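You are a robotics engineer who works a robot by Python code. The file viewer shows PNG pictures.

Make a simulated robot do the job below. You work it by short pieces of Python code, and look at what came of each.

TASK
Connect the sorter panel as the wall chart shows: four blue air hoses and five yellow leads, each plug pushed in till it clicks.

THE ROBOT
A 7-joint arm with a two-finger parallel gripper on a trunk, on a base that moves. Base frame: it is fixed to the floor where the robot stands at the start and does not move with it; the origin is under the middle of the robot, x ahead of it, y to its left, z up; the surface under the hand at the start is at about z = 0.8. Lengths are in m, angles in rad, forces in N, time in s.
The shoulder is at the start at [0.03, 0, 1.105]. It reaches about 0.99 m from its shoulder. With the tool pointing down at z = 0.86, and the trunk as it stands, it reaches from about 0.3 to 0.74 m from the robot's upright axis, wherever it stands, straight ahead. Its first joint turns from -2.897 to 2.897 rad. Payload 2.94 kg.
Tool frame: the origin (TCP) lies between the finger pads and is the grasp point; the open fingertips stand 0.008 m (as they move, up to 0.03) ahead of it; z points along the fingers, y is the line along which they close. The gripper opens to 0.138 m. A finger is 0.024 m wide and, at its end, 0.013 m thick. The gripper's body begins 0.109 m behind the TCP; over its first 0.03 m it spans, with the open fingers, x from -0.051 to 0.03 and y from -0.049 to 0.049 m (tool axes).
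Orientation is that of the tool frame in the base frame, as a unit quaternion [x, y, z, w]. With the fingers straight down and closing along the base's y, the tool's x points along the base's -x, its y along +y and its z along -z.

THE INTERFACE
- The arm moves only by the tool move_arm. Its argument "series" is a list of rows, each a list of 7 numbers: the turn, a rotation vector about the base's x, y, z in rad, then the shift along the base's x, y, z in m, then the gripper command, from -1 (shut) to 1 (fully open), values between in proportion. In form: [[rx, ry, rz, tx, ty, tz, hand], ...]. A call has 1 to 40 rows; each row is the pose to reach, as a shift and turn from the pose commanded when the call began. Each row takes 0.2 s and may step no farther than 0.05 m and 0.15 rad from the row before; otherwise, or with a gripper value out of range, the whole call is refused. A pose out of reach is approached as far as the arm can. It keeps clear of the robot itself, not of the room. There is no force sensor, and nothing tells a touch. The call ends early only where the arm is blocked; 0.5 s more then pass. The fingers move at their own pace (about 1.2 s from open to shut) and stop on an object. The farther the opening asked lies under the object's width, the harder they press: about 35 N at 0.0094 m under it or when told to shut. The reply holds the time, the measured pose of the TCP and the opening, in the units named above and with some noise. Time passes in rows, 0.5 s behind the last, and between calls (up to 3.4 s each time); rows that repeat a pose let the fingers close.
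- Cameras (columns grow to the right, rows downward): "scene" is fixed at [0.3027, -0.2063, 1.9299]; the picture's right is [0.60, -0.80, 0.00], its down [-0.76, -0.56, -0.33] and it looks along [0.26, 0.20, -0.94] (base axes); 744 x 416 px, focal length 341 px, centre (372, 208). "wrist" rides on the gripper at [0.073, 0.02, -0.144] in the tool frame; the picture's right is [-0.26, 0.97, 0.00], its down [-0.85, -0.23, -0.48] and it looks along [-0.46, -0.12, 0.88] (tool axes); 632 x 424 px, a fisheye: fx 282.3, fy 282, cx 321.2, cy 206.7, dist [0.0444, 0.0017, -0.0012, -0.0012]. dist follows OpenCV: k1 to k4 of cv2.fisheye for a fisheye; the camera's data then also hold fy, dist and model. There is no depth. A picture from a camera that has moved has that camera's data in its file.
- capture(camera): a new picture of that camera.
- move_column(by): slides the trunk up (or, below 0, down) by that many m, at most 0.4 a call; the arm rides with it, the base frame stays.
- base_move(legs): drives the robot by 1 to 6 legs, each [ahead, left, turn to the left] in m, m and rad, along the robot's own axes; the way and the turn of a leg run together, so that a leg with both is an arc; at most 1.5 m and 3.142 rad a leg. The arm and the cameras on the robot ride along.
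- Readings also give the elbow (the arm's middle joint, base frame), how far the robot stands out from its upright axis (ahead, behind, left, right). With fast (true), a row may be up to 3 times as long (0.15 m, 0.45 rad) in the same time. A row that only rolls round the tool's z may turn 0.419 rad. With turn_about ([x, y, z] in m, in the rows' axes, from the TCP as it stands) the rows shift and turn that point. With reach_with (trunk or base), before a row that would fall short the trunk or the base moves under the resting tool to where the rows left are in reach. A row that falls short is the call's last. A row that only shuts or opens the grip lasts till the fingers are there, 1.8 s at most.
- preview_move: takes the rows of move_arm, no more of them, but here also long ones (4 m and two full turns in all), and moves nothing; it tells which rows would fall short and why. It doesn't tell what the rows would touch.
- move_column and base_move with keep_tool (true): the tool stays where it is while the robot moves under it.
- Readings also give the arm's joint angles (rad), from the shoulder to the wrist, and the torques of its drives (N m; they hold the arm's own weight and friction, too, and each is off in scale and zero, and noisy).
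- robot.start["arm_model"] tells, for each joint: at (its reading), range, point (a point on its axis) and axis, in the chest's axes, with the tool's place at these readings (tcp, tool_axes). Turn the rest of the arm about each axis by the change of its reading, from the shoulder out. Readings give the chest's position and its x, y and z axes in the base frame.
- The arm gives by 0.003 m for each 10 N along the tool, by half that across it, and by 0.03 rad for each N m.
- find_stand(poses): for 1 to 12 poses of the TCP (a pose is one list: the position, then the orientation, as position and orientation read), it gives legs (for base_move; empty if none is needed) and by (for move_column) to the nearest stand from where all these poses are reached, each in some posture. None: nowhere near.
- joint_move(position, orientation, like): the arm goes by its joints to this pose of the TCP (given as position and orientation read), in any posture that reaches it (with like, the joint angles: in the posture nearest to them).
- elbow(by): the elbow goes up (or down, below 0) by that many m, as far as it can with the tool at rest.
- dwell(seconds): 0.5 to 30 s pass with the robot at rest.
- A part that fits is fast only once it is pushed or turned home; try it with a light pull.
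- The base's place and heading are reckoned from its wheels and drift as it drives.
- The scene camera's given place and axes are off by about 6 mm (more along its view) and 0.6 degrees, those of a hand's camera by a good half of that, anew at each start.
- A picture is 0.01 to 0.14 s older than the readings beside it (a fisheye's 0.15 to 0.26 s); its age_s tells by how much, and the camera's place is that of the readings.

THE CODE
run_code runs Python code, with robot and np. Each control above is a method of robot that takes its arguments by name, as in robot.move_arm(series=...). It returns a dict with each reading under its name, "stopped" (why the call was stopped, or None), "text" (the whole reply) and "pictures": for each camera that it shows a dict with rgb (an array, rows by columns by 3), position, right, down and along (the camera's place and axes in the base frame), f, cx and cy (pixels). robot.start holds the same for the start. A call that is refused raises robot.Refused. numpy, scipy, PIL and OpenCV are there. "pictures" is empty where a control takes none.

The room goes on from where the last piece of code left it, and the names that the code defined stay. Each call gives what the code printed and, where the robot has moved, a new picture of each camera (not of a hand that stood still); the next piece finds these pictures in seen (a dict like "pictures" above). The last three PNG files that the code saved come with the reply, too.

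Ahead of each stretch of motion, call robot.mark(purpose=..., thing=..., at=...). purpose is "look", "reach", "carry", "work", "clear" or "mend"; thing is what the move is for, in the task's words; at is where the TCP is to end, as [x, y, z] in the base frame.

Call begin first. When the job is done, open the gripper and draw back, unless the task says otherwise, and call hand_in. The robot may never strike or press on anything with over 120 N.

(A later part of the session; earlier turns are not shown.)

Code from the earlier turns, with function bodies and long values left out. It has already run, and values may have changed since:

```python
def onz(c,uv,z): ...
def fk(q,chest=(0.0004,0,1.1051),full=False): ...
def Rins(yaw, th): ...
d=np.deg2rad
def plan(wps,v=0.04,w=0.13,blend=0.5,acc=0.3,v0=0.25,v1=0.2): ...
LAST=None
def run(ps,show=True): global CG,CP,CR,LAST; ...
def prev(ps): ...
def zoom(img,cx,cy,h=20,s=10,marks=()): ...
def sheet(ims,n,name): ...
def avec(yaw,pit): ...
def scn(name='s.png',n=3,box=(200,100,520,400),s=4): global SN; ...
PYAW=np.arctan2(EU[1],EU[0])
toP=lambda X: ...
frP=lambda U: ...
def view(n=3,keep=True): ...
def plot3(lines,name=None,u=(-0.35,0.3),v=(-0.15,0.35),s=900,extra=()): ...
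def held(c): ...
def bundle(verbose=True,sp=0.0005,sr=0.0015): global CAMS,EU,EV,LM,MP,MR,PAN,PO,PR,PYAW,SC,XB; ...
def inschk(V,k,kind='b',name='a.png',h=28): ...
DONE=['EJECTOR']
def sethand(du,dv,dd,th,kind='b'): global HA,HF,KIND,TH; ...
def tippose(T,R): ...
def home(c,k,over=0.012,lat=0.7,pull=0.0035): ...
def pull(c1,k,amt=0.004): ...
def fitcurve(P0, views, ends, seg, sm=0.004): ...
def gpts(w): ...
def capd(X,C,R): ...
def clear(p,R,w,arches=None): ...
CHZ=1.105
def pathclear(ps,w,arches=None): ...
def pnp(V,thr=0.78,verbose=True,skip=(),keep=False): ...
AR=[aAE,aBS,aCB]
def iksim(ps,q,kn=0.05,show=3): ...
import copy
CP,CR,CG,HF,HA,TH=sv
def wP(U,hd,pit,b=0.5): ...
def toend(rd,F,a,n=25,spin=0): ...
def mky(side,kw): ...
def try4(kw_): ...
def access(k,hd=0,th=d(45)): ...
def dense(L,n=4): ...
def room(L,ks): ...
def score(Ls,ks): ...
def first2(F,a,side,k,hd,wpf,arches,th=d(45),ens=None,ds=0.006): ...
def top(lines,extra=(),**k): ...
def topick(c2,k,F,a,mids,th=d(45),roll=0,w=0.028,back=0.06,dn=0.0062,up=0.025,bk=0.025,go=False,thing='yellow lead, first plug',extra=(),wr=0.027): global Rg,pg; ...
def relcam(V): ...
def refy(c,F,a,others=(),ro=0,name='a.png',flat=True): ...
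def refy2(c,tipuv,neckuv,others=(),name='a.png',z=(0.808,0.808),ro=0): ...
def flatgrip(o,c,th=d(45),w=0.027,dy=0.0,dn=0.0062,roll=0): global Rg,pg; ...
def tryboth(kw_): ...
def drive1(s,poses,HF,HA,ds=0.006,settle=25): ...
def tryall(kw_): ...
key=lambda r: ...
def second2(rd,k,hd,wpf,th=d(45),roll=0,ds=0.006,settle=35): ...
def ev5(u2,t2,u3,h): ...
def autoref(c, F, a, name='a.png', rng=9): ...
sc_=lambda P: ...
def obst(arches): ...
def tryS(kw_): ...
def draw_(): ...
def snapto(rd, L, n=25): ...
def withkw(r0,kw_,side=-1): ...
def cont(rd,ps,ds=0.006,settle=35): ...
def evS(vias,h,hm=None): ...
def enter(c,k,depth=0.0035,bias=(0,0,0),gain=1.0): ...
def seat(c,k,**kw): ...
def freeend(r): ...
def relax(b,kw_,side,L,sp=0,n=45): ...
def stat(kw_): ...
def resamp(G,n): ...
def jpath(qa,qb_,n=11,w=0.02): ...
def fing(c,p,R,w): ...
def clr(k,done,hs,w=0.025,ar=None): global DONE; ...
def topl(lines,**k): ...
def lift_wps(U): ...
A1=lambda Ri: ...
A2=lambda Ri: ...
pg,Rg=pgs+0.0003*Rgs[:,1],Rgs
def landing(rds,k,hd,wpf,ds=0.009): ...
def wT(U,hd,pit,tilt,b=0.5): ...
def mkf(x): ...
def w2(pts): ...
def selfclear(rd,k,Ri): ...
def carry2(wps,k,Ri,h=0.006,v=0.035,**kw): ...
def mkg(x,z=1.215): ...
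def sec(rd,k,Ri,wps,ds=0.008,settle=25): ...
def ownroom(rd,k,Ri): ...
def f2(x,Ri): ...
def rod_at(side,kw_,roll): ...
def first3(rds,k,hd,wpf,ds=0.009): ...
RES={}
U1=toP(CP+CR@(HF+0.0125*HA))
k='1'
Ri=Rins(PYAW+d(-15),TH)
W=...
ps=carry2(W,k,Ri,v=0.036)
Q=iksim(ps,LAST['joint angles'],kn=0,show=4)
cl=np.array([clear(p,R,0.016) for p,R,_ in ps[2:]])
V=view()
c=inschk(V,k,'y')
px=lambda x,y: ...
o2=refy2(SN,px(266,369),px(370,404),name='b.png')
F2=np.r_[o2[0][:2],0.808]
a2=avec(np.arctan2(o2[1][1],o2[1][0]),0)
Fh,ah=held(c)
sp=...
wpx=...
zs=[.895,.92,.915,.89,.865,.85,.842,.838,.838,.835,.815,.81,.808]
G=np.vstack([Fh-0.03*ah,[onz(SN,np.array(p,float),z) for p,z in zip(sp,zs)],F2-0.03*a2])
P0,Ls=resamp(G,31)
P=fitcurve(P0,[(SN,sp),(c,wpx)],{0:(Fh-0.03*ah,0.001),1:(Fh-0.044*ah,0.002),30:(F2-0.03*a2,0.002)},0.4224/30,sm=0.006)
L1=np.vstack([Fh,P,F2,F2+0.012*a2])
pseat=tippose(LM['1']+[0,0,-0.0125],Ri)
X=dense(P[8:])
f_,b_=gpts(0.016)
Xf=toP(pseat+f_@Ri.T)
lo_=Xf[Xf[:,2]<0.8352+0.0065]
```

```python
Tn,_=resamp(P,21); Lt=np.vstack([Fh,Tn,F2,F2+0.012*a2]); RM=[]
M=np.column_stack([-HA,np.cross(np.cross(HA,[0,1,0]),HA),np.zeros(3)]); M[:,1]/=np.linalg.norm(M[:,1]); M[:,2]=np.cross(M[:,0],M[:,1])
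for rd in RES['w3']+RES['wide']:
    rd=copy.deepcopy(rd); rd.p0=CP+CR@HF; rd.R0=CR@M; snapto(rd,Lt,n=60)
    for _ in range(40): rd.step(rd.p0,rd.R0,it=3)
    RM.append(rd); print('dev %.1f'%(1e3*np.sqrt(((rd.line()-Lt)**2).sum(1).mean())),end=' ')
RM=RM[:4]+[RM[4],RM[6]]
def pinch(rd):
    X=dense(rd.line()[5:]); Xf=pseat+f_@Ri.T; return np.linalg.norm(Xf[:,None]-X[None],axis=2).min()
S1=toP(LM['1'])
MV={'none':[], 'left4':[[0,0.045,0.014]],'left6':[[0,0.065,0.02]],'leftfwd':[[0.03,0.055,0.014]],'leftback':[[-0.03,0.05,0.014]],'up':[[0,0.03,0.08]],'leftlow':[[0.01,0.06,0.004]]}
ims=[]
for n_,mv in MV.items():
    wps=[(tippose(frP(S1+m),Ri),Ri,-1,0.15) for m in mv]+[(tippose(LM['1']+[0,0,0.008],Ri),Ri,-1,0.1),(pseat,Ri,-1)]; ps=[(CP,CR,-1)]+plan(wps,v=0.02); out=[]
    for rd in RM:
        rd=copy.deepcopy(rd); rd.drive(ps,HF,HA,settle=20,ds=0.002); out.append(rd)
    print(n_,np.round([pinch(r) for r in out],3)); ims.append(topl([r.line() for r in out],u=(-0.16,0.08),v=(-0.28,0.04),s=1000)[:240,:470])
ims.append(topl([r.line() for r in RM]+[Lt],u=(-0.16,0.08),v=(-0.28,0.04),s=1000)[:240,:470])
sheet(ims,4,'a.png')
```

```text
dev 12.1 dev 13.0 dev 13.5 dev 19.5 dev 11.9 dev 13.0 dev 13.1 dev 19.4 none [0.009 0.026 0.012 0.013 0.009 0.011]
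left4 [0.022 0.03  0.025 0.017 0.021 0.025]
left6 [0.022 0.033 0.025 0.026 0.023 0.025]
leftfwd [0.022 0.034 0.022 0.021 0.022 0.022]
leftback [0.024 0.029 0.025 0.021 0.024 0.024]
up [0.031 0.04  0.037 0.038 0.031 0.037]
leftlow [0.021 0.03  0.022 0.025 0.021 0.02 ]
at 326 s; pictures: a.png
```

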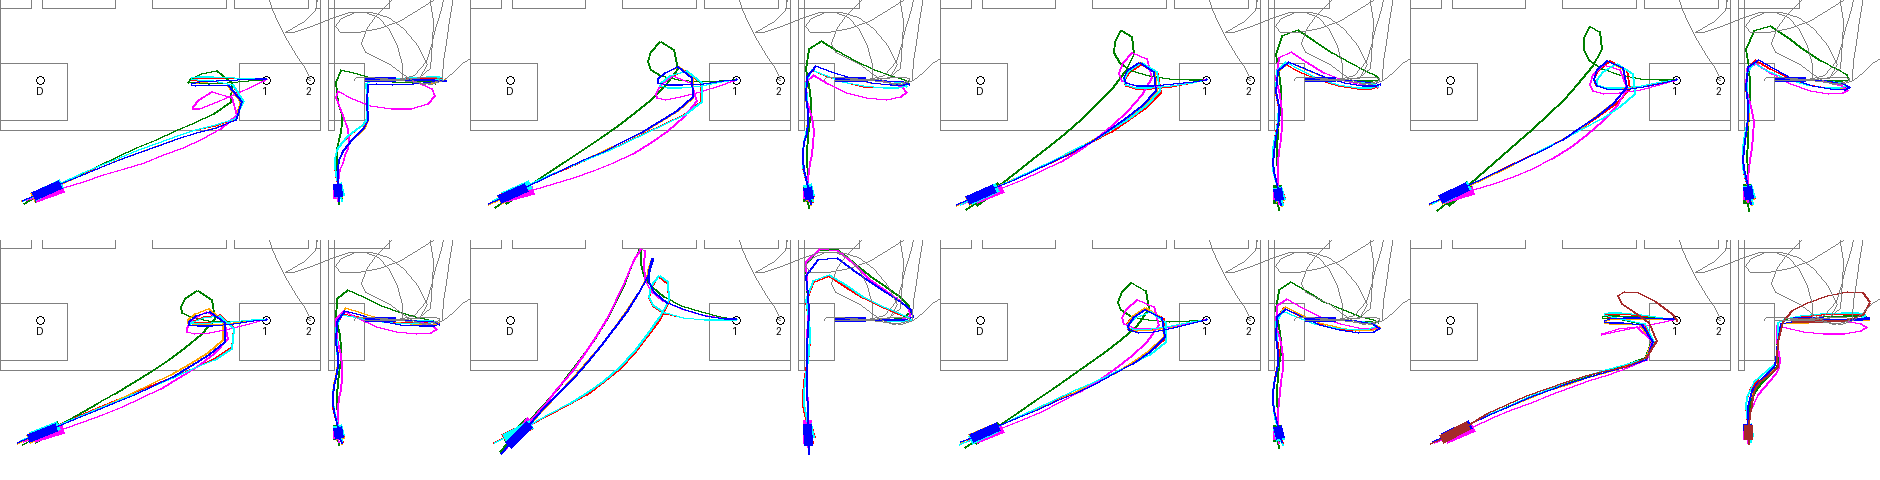

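```python
mv=[[0.005,0.035,0.065],[0.005,0.05,0.012]]
endp=tippose(LM['1']+[0,0,0.0075],Ri)+[0.0007,0,0]
wps=[(tippose(frP(S1+m),Ri),Ri,-1,0.35) for m in mv]+[(endp,Ri,-1)]; ps=plan(wps,v=0.028,v0=0.35,v1=0.15); out=[]
for rd in RM:
    rd=copy.deepcopy(rd); rd.drive([(CP,CR,-1)]+ps+[(pseat,Ri,-1)],HF,HA,settle=20,ds=0.002); out.append(rd)
pc=np.array([pinch(r) for r in out]); print(len(ps),pc.round(3),[toP(r.free()[0])[:2].round(2).tolist() for r in out]); pathclear(ps,0.016); print(np.array([toP(p+R@(HF+0.0125*HA))-S1 for p,R,_ in ps]).round(3))
assert pc.min()>0.018
robot.mark(purpose='mend',thing='yellow lead: let its slack drop off the block beside socket 1',at=endp.tolist())
run(ps); V=view(); c=inschk(V,'1','y'); scn(box=(270,160,470,320),s=7,n=2)
```

```text
9 [0.027 0.039 0.035 0.038 0.029 0.034] [[-0.12, 0.01], [-0.13, 0.0], [-0.13, 0.0], [-0.13, -0.0], [-0.12, 0.01], [-0.12, 0.0]]
min clear [finger-box, body-box, plugs, cables] [ 24.3 121.   16.1  16.3] at [8 8 8 8] of 9 max reach 0.337
[[0.001 0.004 0.013]
 [0.002 0.012 0.026]
 [0.003 0.024 0.046]
 [0.005 0.04  0.049]
 [0.005 0.046 0.026]
 [0.003 0.032 0.01 ]
 [0.002 0.014 0.009]
 [0.001 0.004 0.008]
 [0.001 0.    0.007]]
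rows 9 t 328.7 stopped None pos [0.5181, -0.0573, 0.8877] err mm [-2.2 -0.1 -0.3] rot mrad [-1.1  0.6 -2.6] w 0.0159
   q [-0.374, 0.496, -0.314, 2.407, 0.586, -0.489, -0.026] tau [0.4, -11.81, -2.93, -2.67, 0.15, -1.23, 0.15]
pnp ["'1", "'2", "'3", "'4", "'5", "'BLOW"] [ 0.1 -1.3 -0.2  0.3 -0.6  0.6] rms 0.22 sd [0.14 0.16 0.13]
tip-socket mm [-0.4  0.   6.7] axis [-0.001 -0.001 -1.   ] tcp-cmd [-1.   0.1 -1.3]
at 329 s; pictures: scene, wrist, a.png, s.png
```

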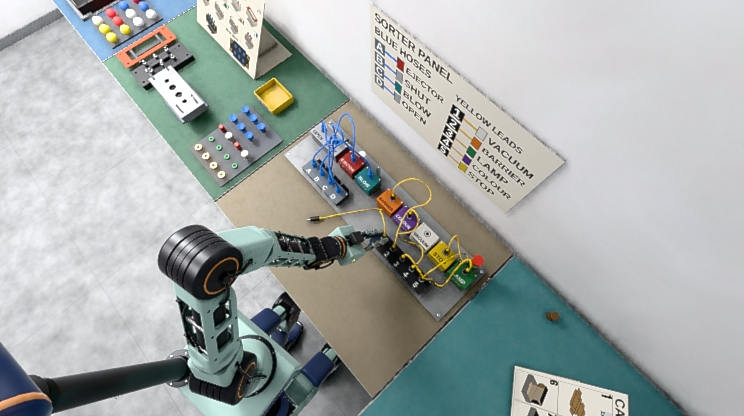

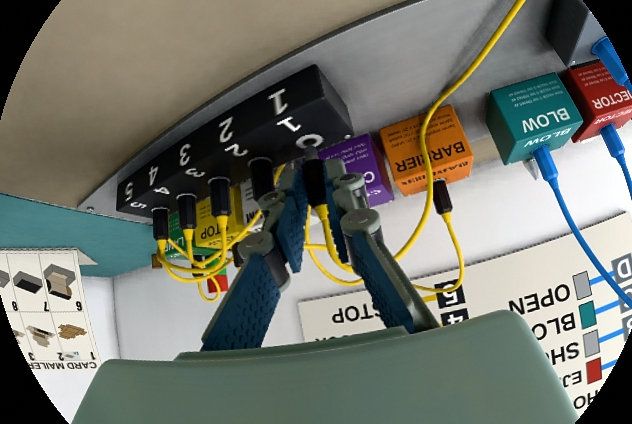

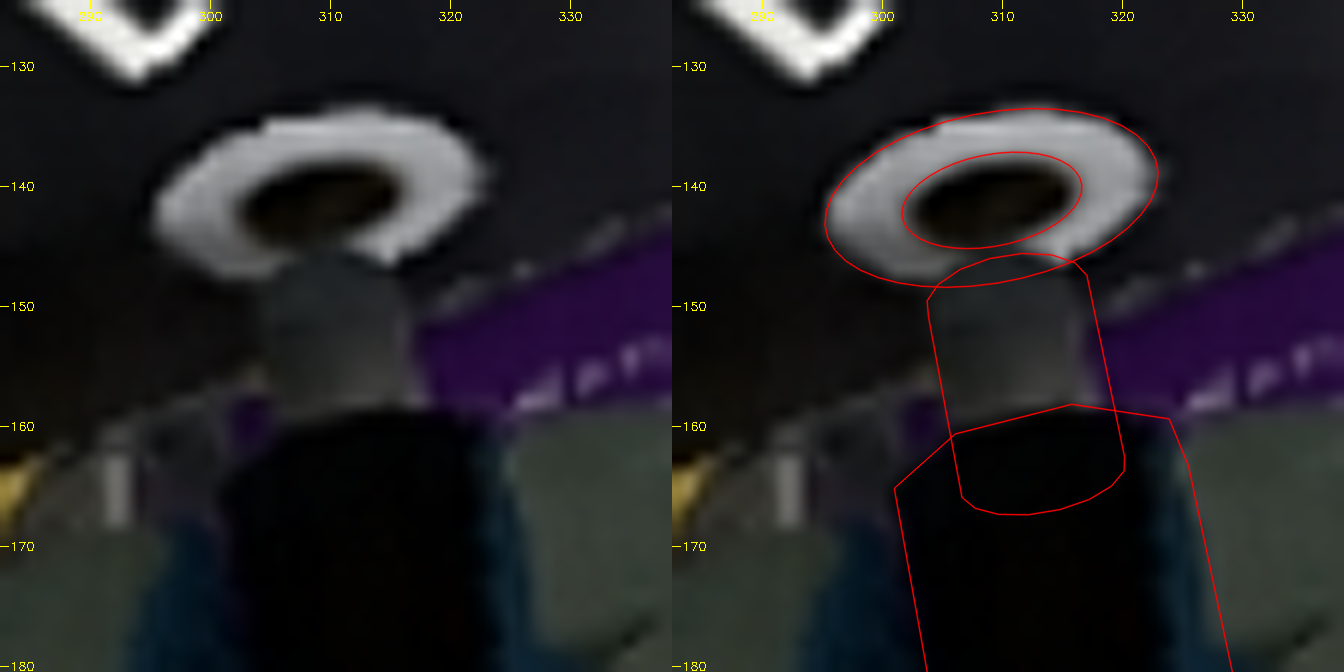

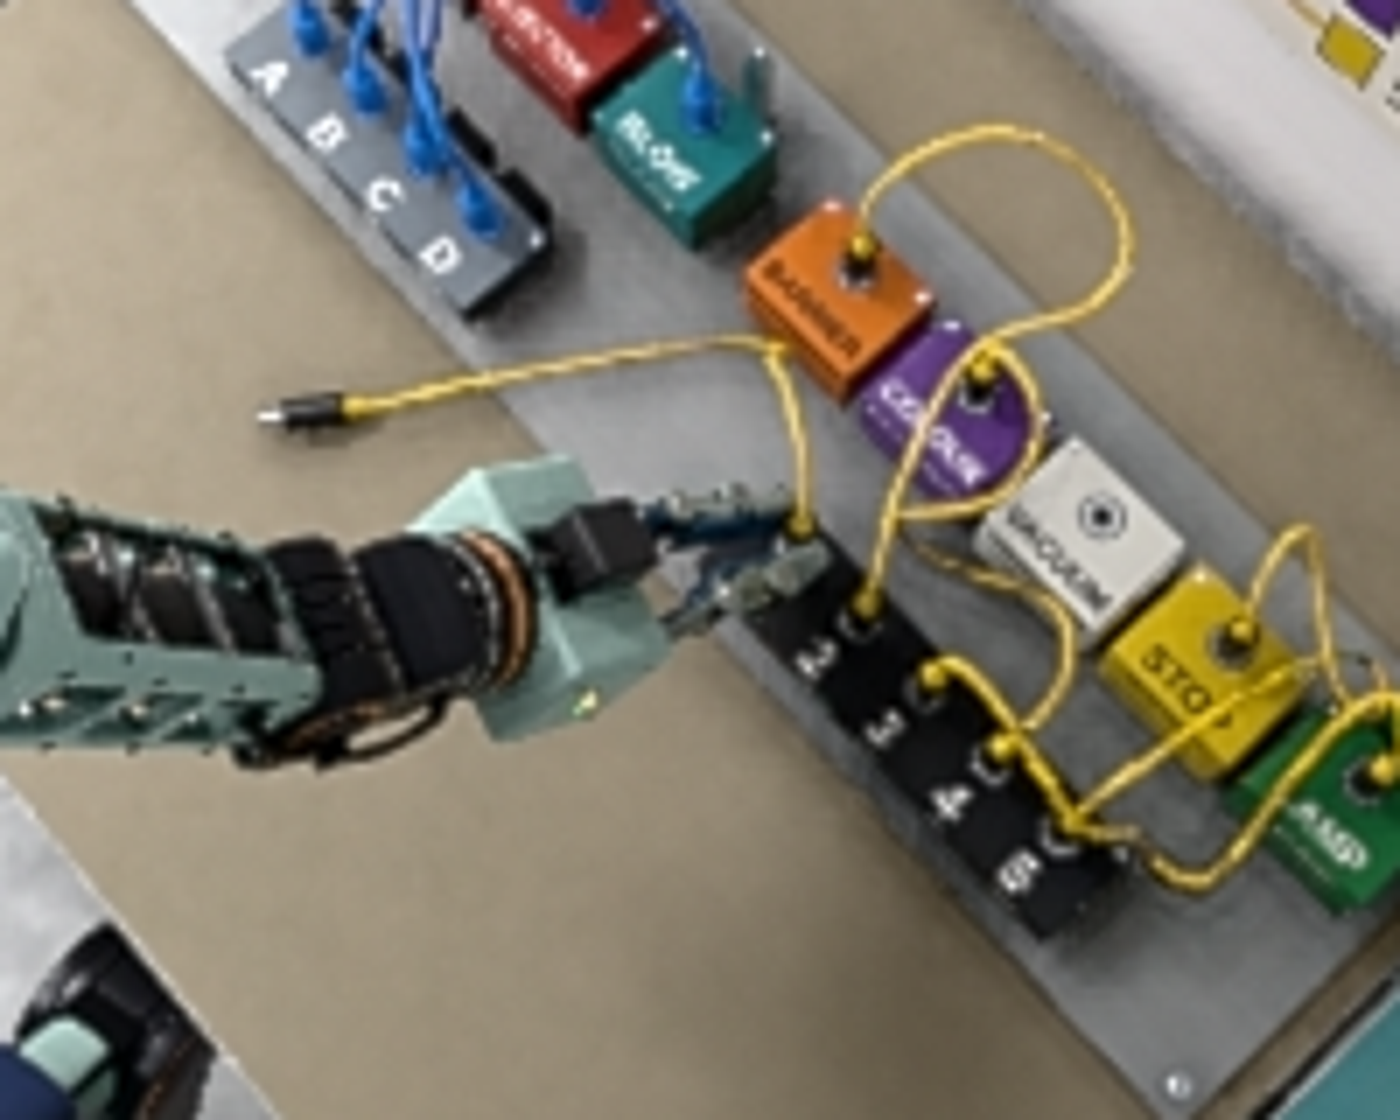

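```python
sethand(-0.4,-2.6,-0.0015,d(45),'y'); c2,ok=seat(c,'1'); print(ok); scn(box=(270,160,470,320),s=7,n=3)
```

```text
HF [0.0073 0.0002 0.0391] tip [0.0162 0.0002 0.0479]
off [-0.4 -0.   6.2]
rows 4 t 330.1 stopped None pos [0.5213, -0.0569, 0.8813] err mm [0.6 0.2 3. ] rot mrad [-2.1 -3.7 -2.6] w 0.0159
   q [-0.363, 0.52, -0.3, 2.403, 0.574, -0.513, -0.005] tau [0.81, -9.53, -2.09, -1.65, 0.09, -0.32, 0.21]
pnp ["'1", "'2", "'3", "'4", "'5", "'BLOW", "'STOP"] [ 0.3 -0.9  0.9  2.1  2.6  0.3] rms 0.50 sd [0.13 0.15 0.14]
tip-socket mm [0.6 0.3 0.8] axis [ 0.002 -0.003 -1.   ] tcp-cmd [-0.5  0.5  2.4]
NOT ENTERED
False
at 330 s; pictures: scene, wrist, e.png, s.png
```

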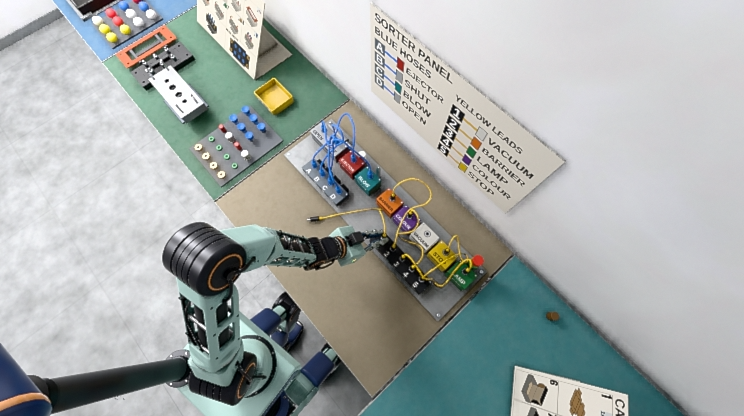

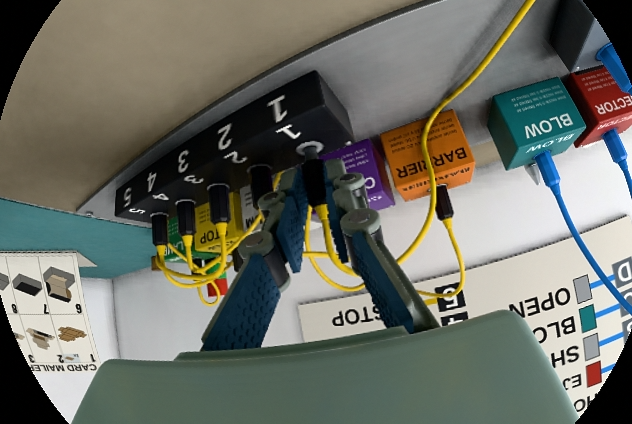

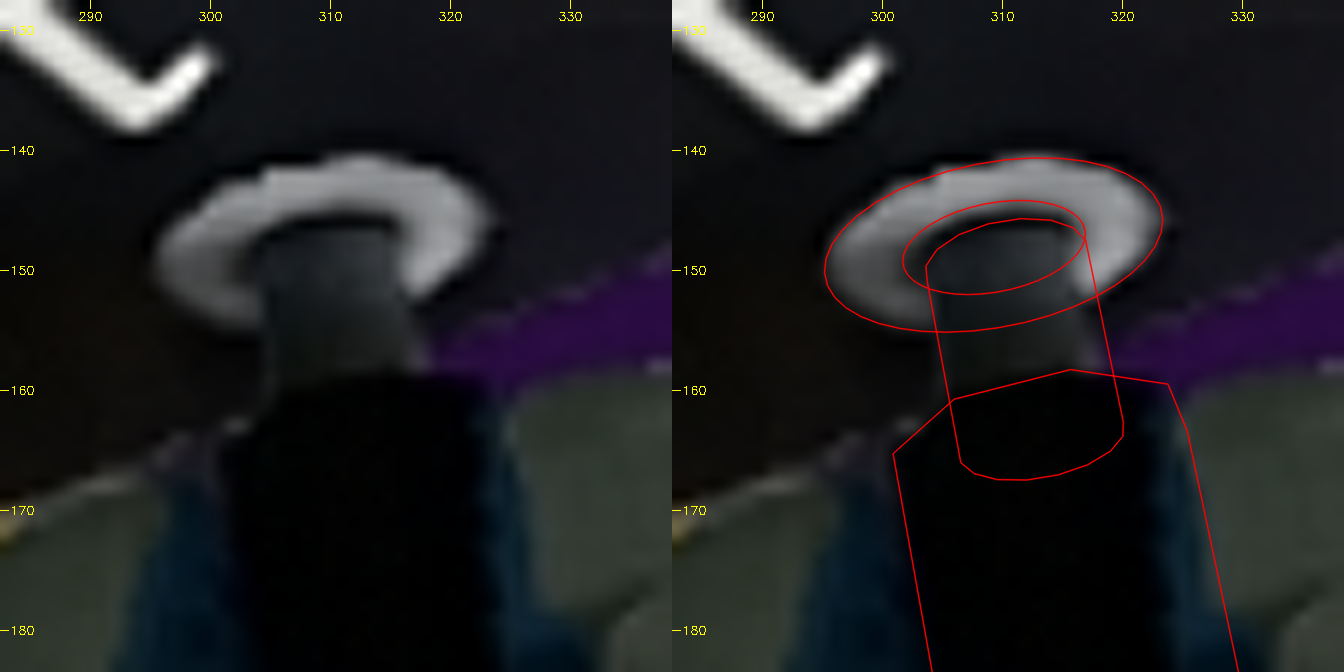

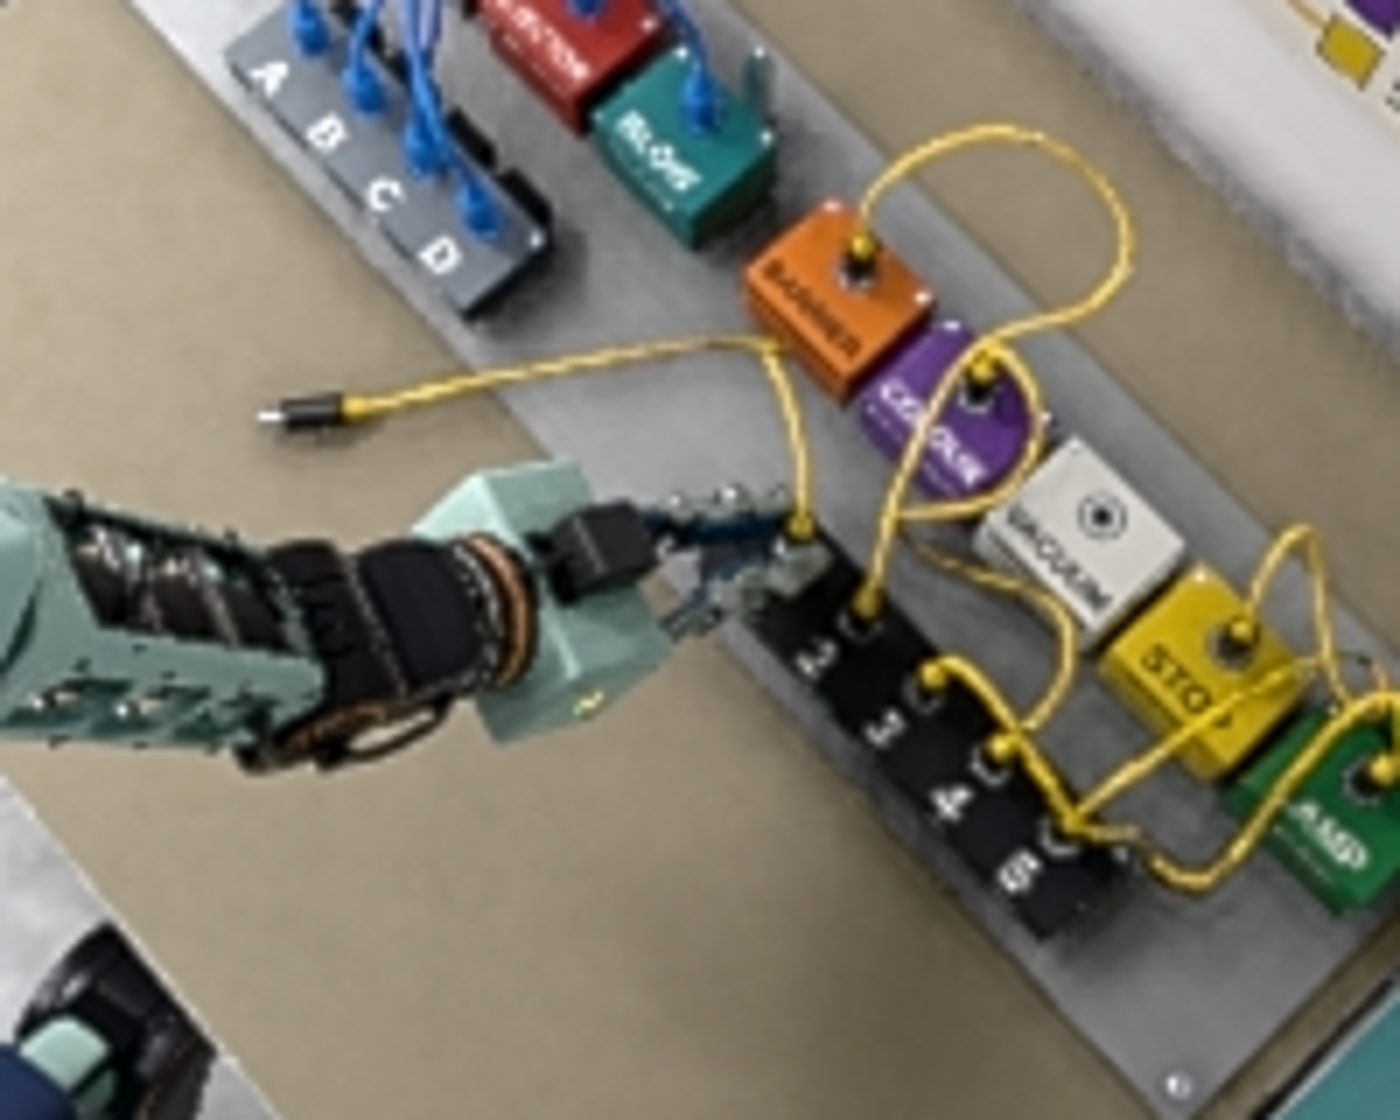

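```python
robot.mark(purpose='work',thing='yellow lead plug into socket 1',at=(CP-[0,0,0.012]).tolist())
p0=CP.copy(); run([(p0+[-0.0007,-0.0003,0.0003],CR,-1),(p0+[-0.0014,-0.0006,0],CR,-1),(p0+[-0.0014,-0.0006,-0.002],CR,-1)]); c=inschk(view(),'1','y')
```

```text
rows 3 t 331.1 stopped None pos [0.5198, -0.0566, 0.8766] err mm [0.5 1.1 0.3] rot mrad [-0.7 -5.9 -1.7] w 0.0159
   q [-0.354, 0.531, -0.29, 2.407, 0.56, -0.525, 0.01] tau [1.51, -10.35, -2.73, -1.15, 0.24, -0.28, 0.11]
pnp ["'1", "'2", "'3", "'4", "'5", "'BLOW"] [ 0.3 -1.4  1.7  0.8 -0.7  0.9] rms 0.16 sd [0.13 0.16 0.13]
tip-socket mm [-0.2  0.7 -2.6] axis [ 0.006 -0.001 -1.   ] tcp-cmd [-0.1  1.3  1. ]
at 331 s; pictures: scene, wrist, a.png
```

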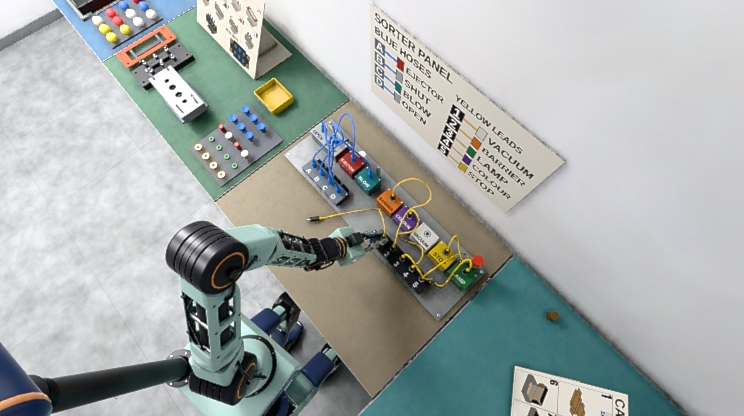

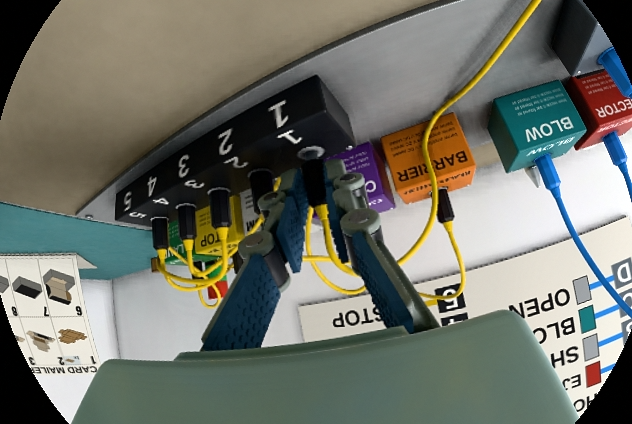

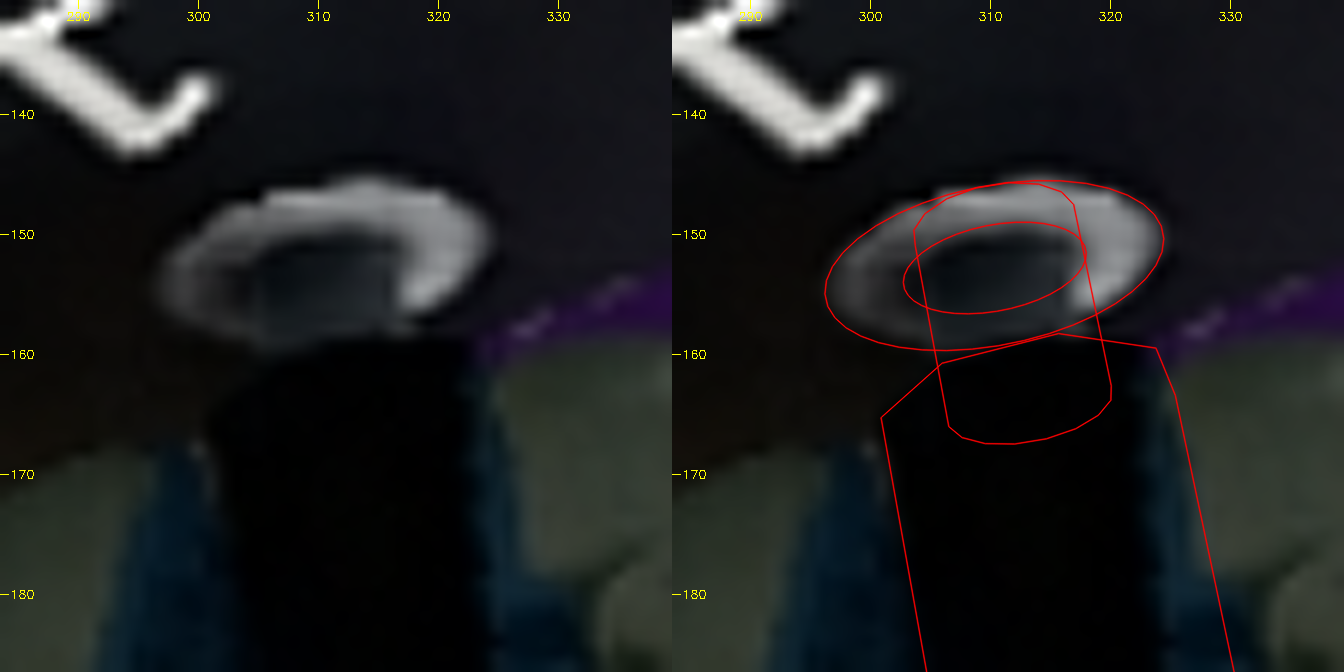

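```python
c1=home(c,'1',lat=0.3); c2=pull(c1,'1'); scn(box=(270,160,470,320),s=7,n=3)
```

```text
rows 6 t 332.5 stopped None pos [0.5207, -0.0577, 0.8681] err mm [ 1.3  0.2 12.2] rot mrad [-10.8 -30.3  -1.4] w 0.0159
   q [-0.337, 0.574, -0.264, 2.41, 0.534, -0.592, 0.052] tau [3.31, -0.28, -1.52, 2.72, 0.15, 3.62, 0.18]
pressed: face-socket mm [-0.2  0.4  0.7] tcp-cmd [-0.9  1.6 12.2]
rows 3 t 333.3 stopped None pos [0.5196, -0.0561, 0.8694] err mm [ 0.2  1.8 -2.7] rot mrad [2.1 1.8 0.6] w 0.0159
   q [-0.34, 0.548, -0.278, 2.403, 0.541, -0.532, 0.026] tau [1.81, -14.18, -4.44, -2.08, 0.59, -1.8, 0.1]
pulled: face-socket mm [-0.1  0.3  0.8] tcp-cmd [-0.1  1.2 -3.4]
at 333 s; pictures: scene, wrist, a.png, s.png
```

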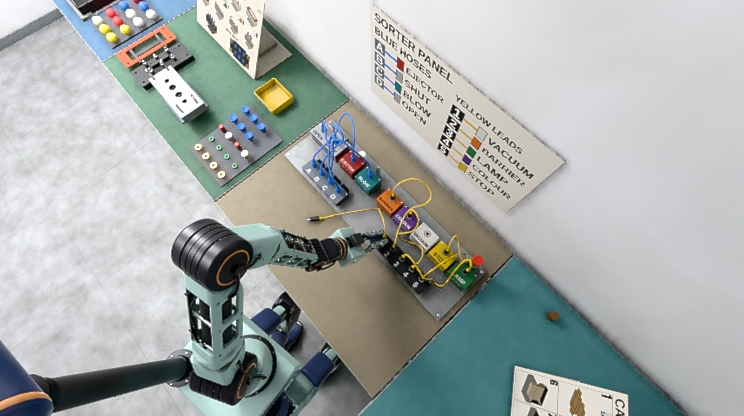

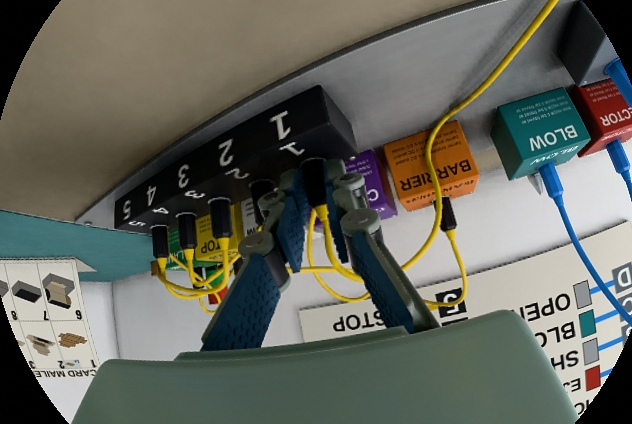

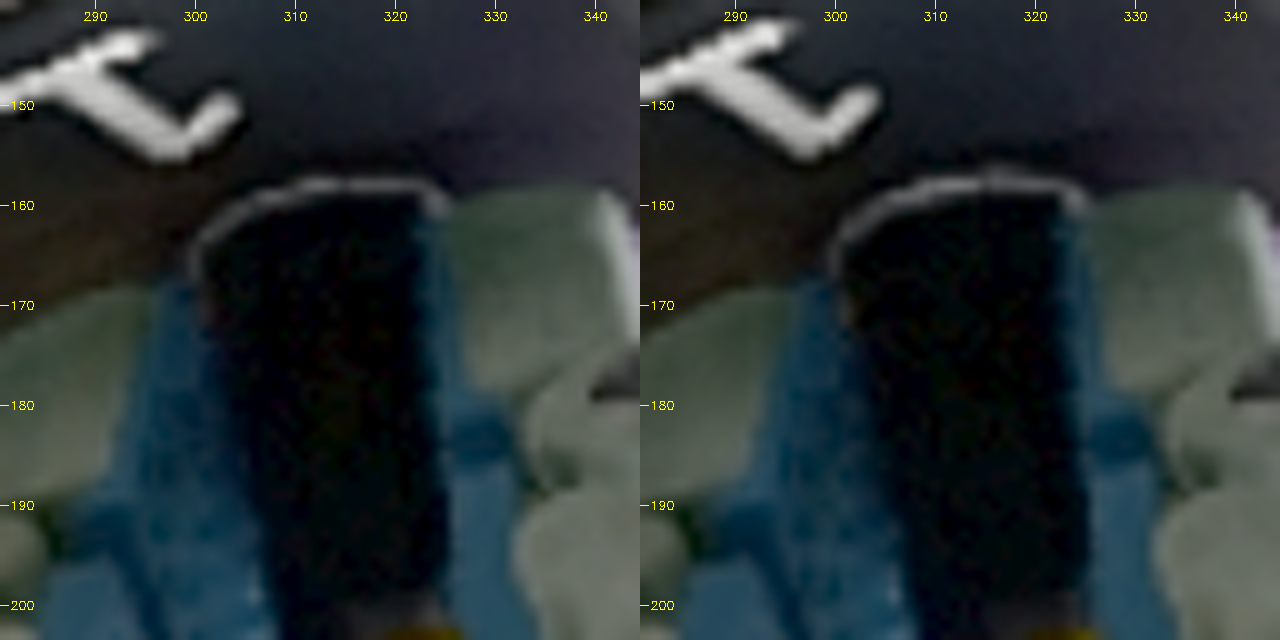

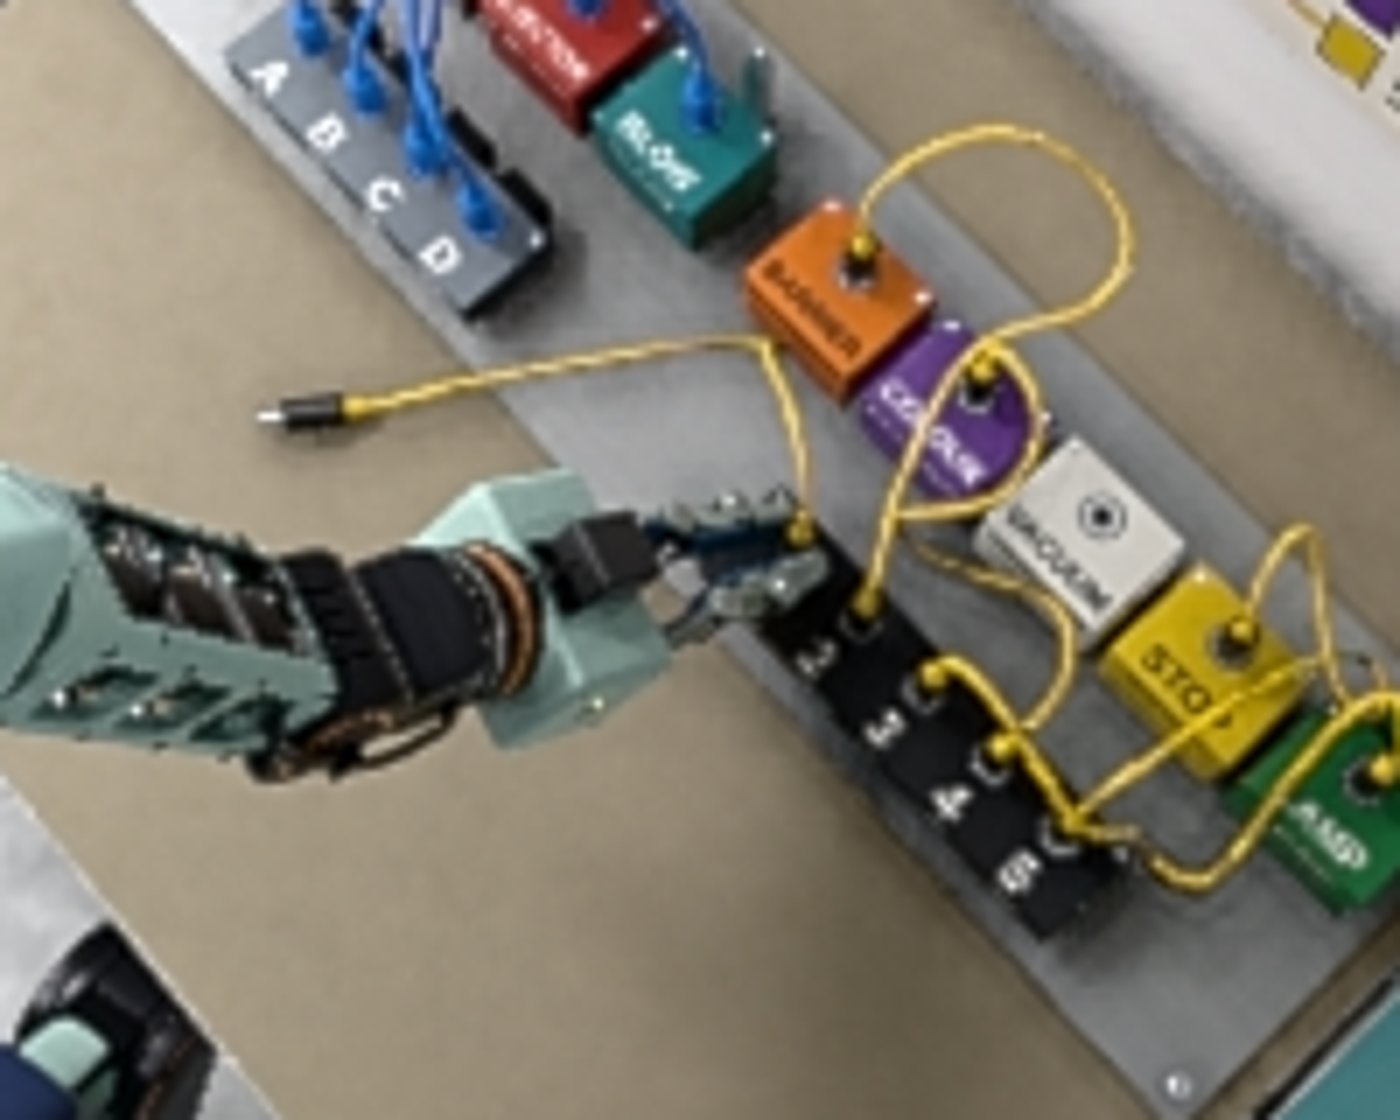

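```python
DONE.append('1'); px=lambda x,y:(270+x/7-0.43,160+y/7-0.43)
o=refy2(SN,px(258,417),px(370,405),name='b.png'); F=np.r_[o[0][:2],0.808]; a=avec(np.arctan2(o[1][1],o[1][0]),0); print(toP(F))
sp=[px(*p) for p in [(800,525),(804,470),(790,400),(765,352),(778,347),(735,341),(650,352),(550,370),(450,390)]]
wpx=[(323,225),(329,255),(352,278),(400,270),(428,243),(439,210),(433,170),(430,140),(447,116),(490,80),(525,42),(552,5)]
zs=[.885,.91,.90,.86,.825,.808,.808,.808,.808]
G=np.vstack([LM['1']+[0,0,0.03],[onz(SN,np.array(p,float),z) for p,z in zip(sp,zs)],F-0.03*a]); P0,Ls=resamp(G,31); print(Ls)
P=fitcurve(P0,[(SN,sp),(c2,wpx)],{0:(LM['1']+[0,0,0.03],0.001),1:(LM['1']+[0,0,0.044],0.002),30:(F-0.03*a,0.002)},0.4224/30,sm=0.006); print(toP(P).round(3)[::2])
L1=np.vstack([LM['1'],P,F,F+0.012*a])
ps=topick(c2,'1',F,a,[([-0.11,-0.12,0.93],0.5)],w=0.03,back=0.05,wr=0.025,up=0.028,extra=[L1[:-2]])
```

```text
len 0.0551
F [0.4488 0.1769 0.8085] tip [0.4403 0.186  0.8086] yaw 132.8 pit 0.6 roll 9.0 sd [1.02 0.72 2.57] [5.3 2.6 6. ] res 8.9
[-0.1346 -0.0036  0.808 ]
0.40509653640626464
cost 5.5 len 0.43022588059931816
[[ 0.    -0.226  0.865]
 [-0.    -0.228  0.894]
 [ 0.01  -0.218  0.916]
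 [ 0.025 -0.195  0.918]
 [ 0.038 -0.172  0.907]
 [ 0.048 -0.156  0.885]
 [ 0.057 -0.15   0.859]
 [ 0.062 -0.148  0.83 ]
 [ 0.057 -0.131  0.811]
 [ 0.038 -0.11   0.809]
 [ 0.013 -0.096  0.815]
 [-0.012 -0.083  0.819]
 [-0.037 -0.068  0.818]
 [-0.061 -0.052  0.816]
 [-0.086 -0.037  0.812]
 [-0.11  -0.022  0.808]]
16 every row is in reach
min clear [finger-box, body-box, plugs, cables] [39.9 84.5 35.1 34.4] at [13 13  0  0] of 14 max reach 0.585
grip [ 2.3 51.7 33.7 14. ]
[[-0.36  0.52 -0.29  2.43  0.56 -0.53  0.01  0.  ]
 [-0.99  0.44 -0.94  2.39  1.31  0.05 -0.6   0.  ]
 [-1.14  0.7  -1.28  2.16  0.98  0.79 -0.13  0.  ]
 [-0.87  0.81 -1.11  1.89  0.95  1.23  0.02  0.  ]
 [-0.59  1.   -0.89  1.58  1.03  1.59  0.16  0.  ]
 [-0.47  1.11 -0.79  1.41  1.08  1.74  0.25  0.  ]]
[-0.49  1.17 -0.76  1.45  1.12  1.67  0.21  0.  ]
at 333 s; pictures: scene, wrist, b.png
```

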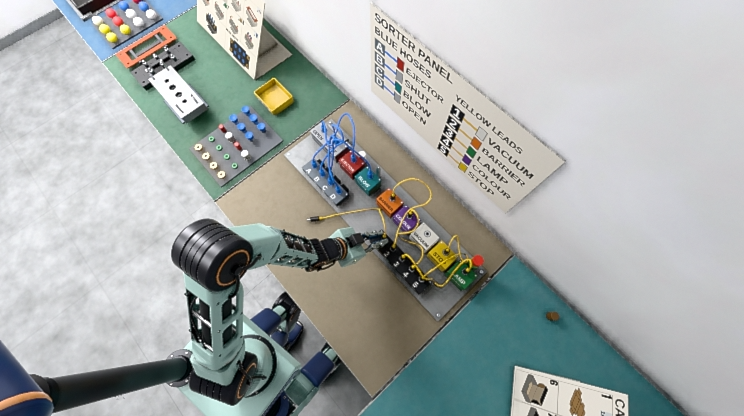

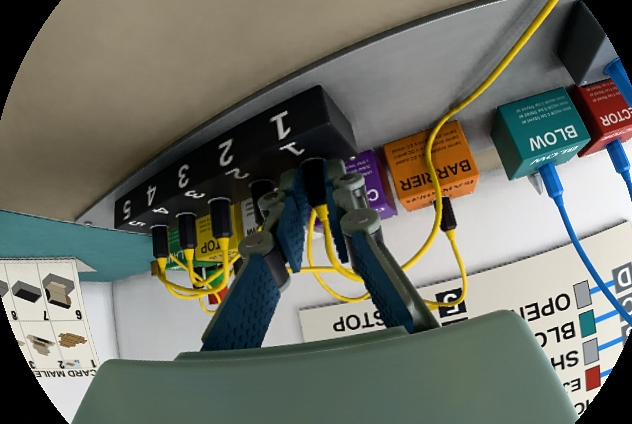

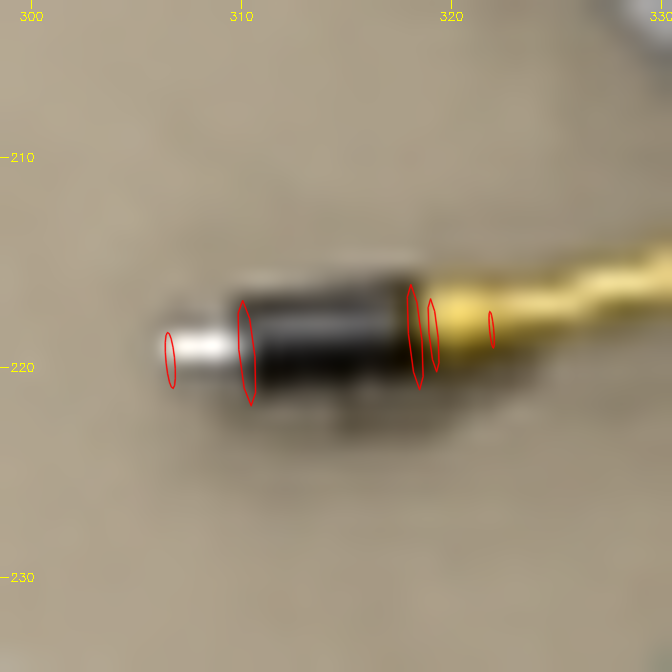

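```python
def forearm(Q):
    X=np.vstack([dense(a_) for a_ in AR]); out=[]
    for q in Q:
        _,_,P_,_=fk(q[:7],(0.0004,0,CHZ),True); out.append(capd(X,np.array([[P_[3],P_[5]]]),np.array([0.06])).min())
    return np.round(np.array(out)*1e3)
Q=iksim(ps+[(pg,Rg,0)],LAST['joint angles'],kn=0,show=0); fa=forearm(Q); print(fa); assert fa.min()>20
V=topick(c2,'1',F,a,[([-0.11,-0.12,0.93],0.5)],w=0.03,back=0.05,wr=0.025,up=0.028,extra=[L1[:-2]],go=True,thing='yellow lead 1, second plug')
c=pnp(V)
if 'ob' not in c or len(c['ob'])<4: c=relcam(V)
o=autoref(c,F,a)
```

```text
[237. 259. 279. 272. 261. 249. 235. 218. 199. 177. 154. 132. 110.  96.  86.  78.  53.]
16 every row is in reach
min clear [finger-box, body-box, plugs, cables] [39.9 84.5 35.1 34.4] at [13 13  0  0] of 14 max reach 0.585
grip [ 2.3 51.7 33.7 14. ]
rows 16 t 338.0 stopped None pos [0.4816, 0.1403, 0.8761] err mm [-1.1  0.1 -0.2] rot mrad [-2.   4.   2.4] w 0.0302
   q [-0.459, 1.103, -0.766, 1.408, 1.061, 1.735, 0.257] tau [0.62, -19.68, -6.21, -2.75, 0.47, 1.31, 0.14]
pnp ["'A", "'B", "'C", "'D", "'EJECTOR"] [-0.5 -3.2  0.2 -0.5 -1.7  2.1] rms 0.43 sd [0.19 0.2  0.51]
F [0.451  0.1776 0.8082] tip [0.4423 0.1865 0.8074] yaw 134.1 pit -3.6 roll 1.5 sd [0.08 0.07 0.1 ] [0.3 0.2 0.5] res 5.7
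shift mm [2.2 0.7 0.2]
at 338 s; pictures: scene, wrist, a.png
```

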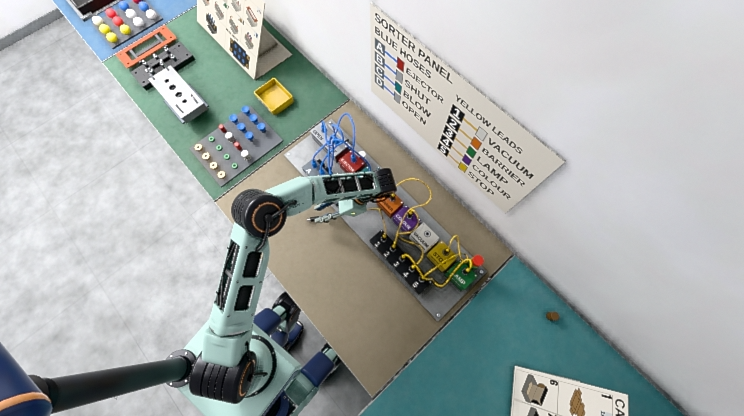

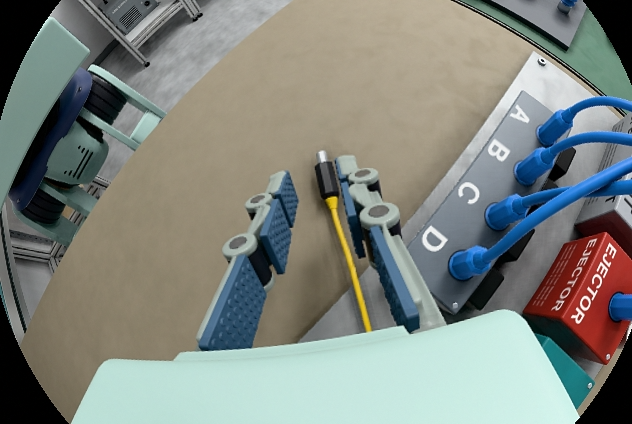

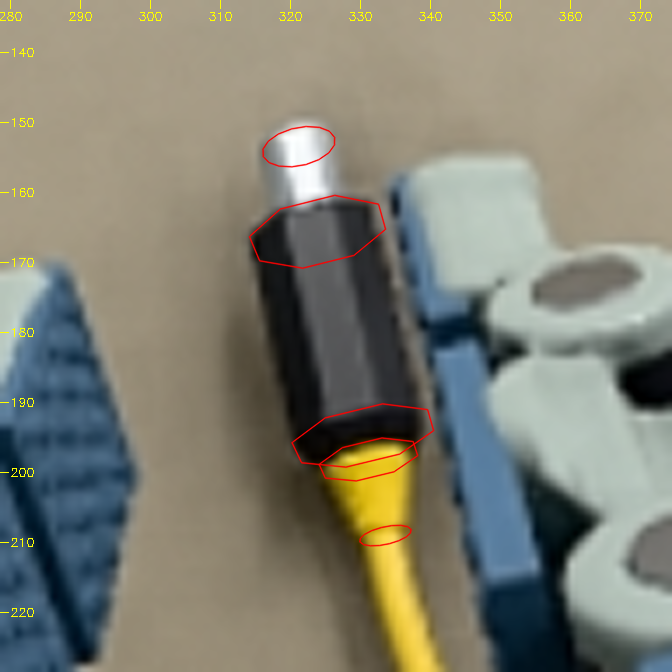

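```python
print(((c['tp']-CP)*1e3).round(1)); V,c=flatgrip(o,c,w=0.03,dy=0.0003)
```

```text
[ 0.4 -1.7 -1.1]
[ 2.3 50.5 29.4 29.1]
rows 7 t 340.0 stopped None pos [0.4733, 0.1551, 0.8321] err mm [-0.1 -0.5  0.9] rot mrad [-0.2  1.9 -0.9] w 0.0159
   q [-0.48, 1.173, -0.735, 1.419, 1.101, 1.672, 0.222] tau [0.75, -19.31, -5.91, -2.48, 0.32, 1.37, 0.14]
pnp ["'A", "'B", "'C", "'D"] [ 0.1 -0.4 -0.4  0.1  0.1  0.4] rms 0.43 sd [0.13 0.18 0.46]
F in tool [ 0.0062 -0.0002  0.0387] theta 44.8 ay -0.002
du,dv [-0.3 -0.9] dd -1.5
at 340 s; pictures: scene, wrist, a.png
```

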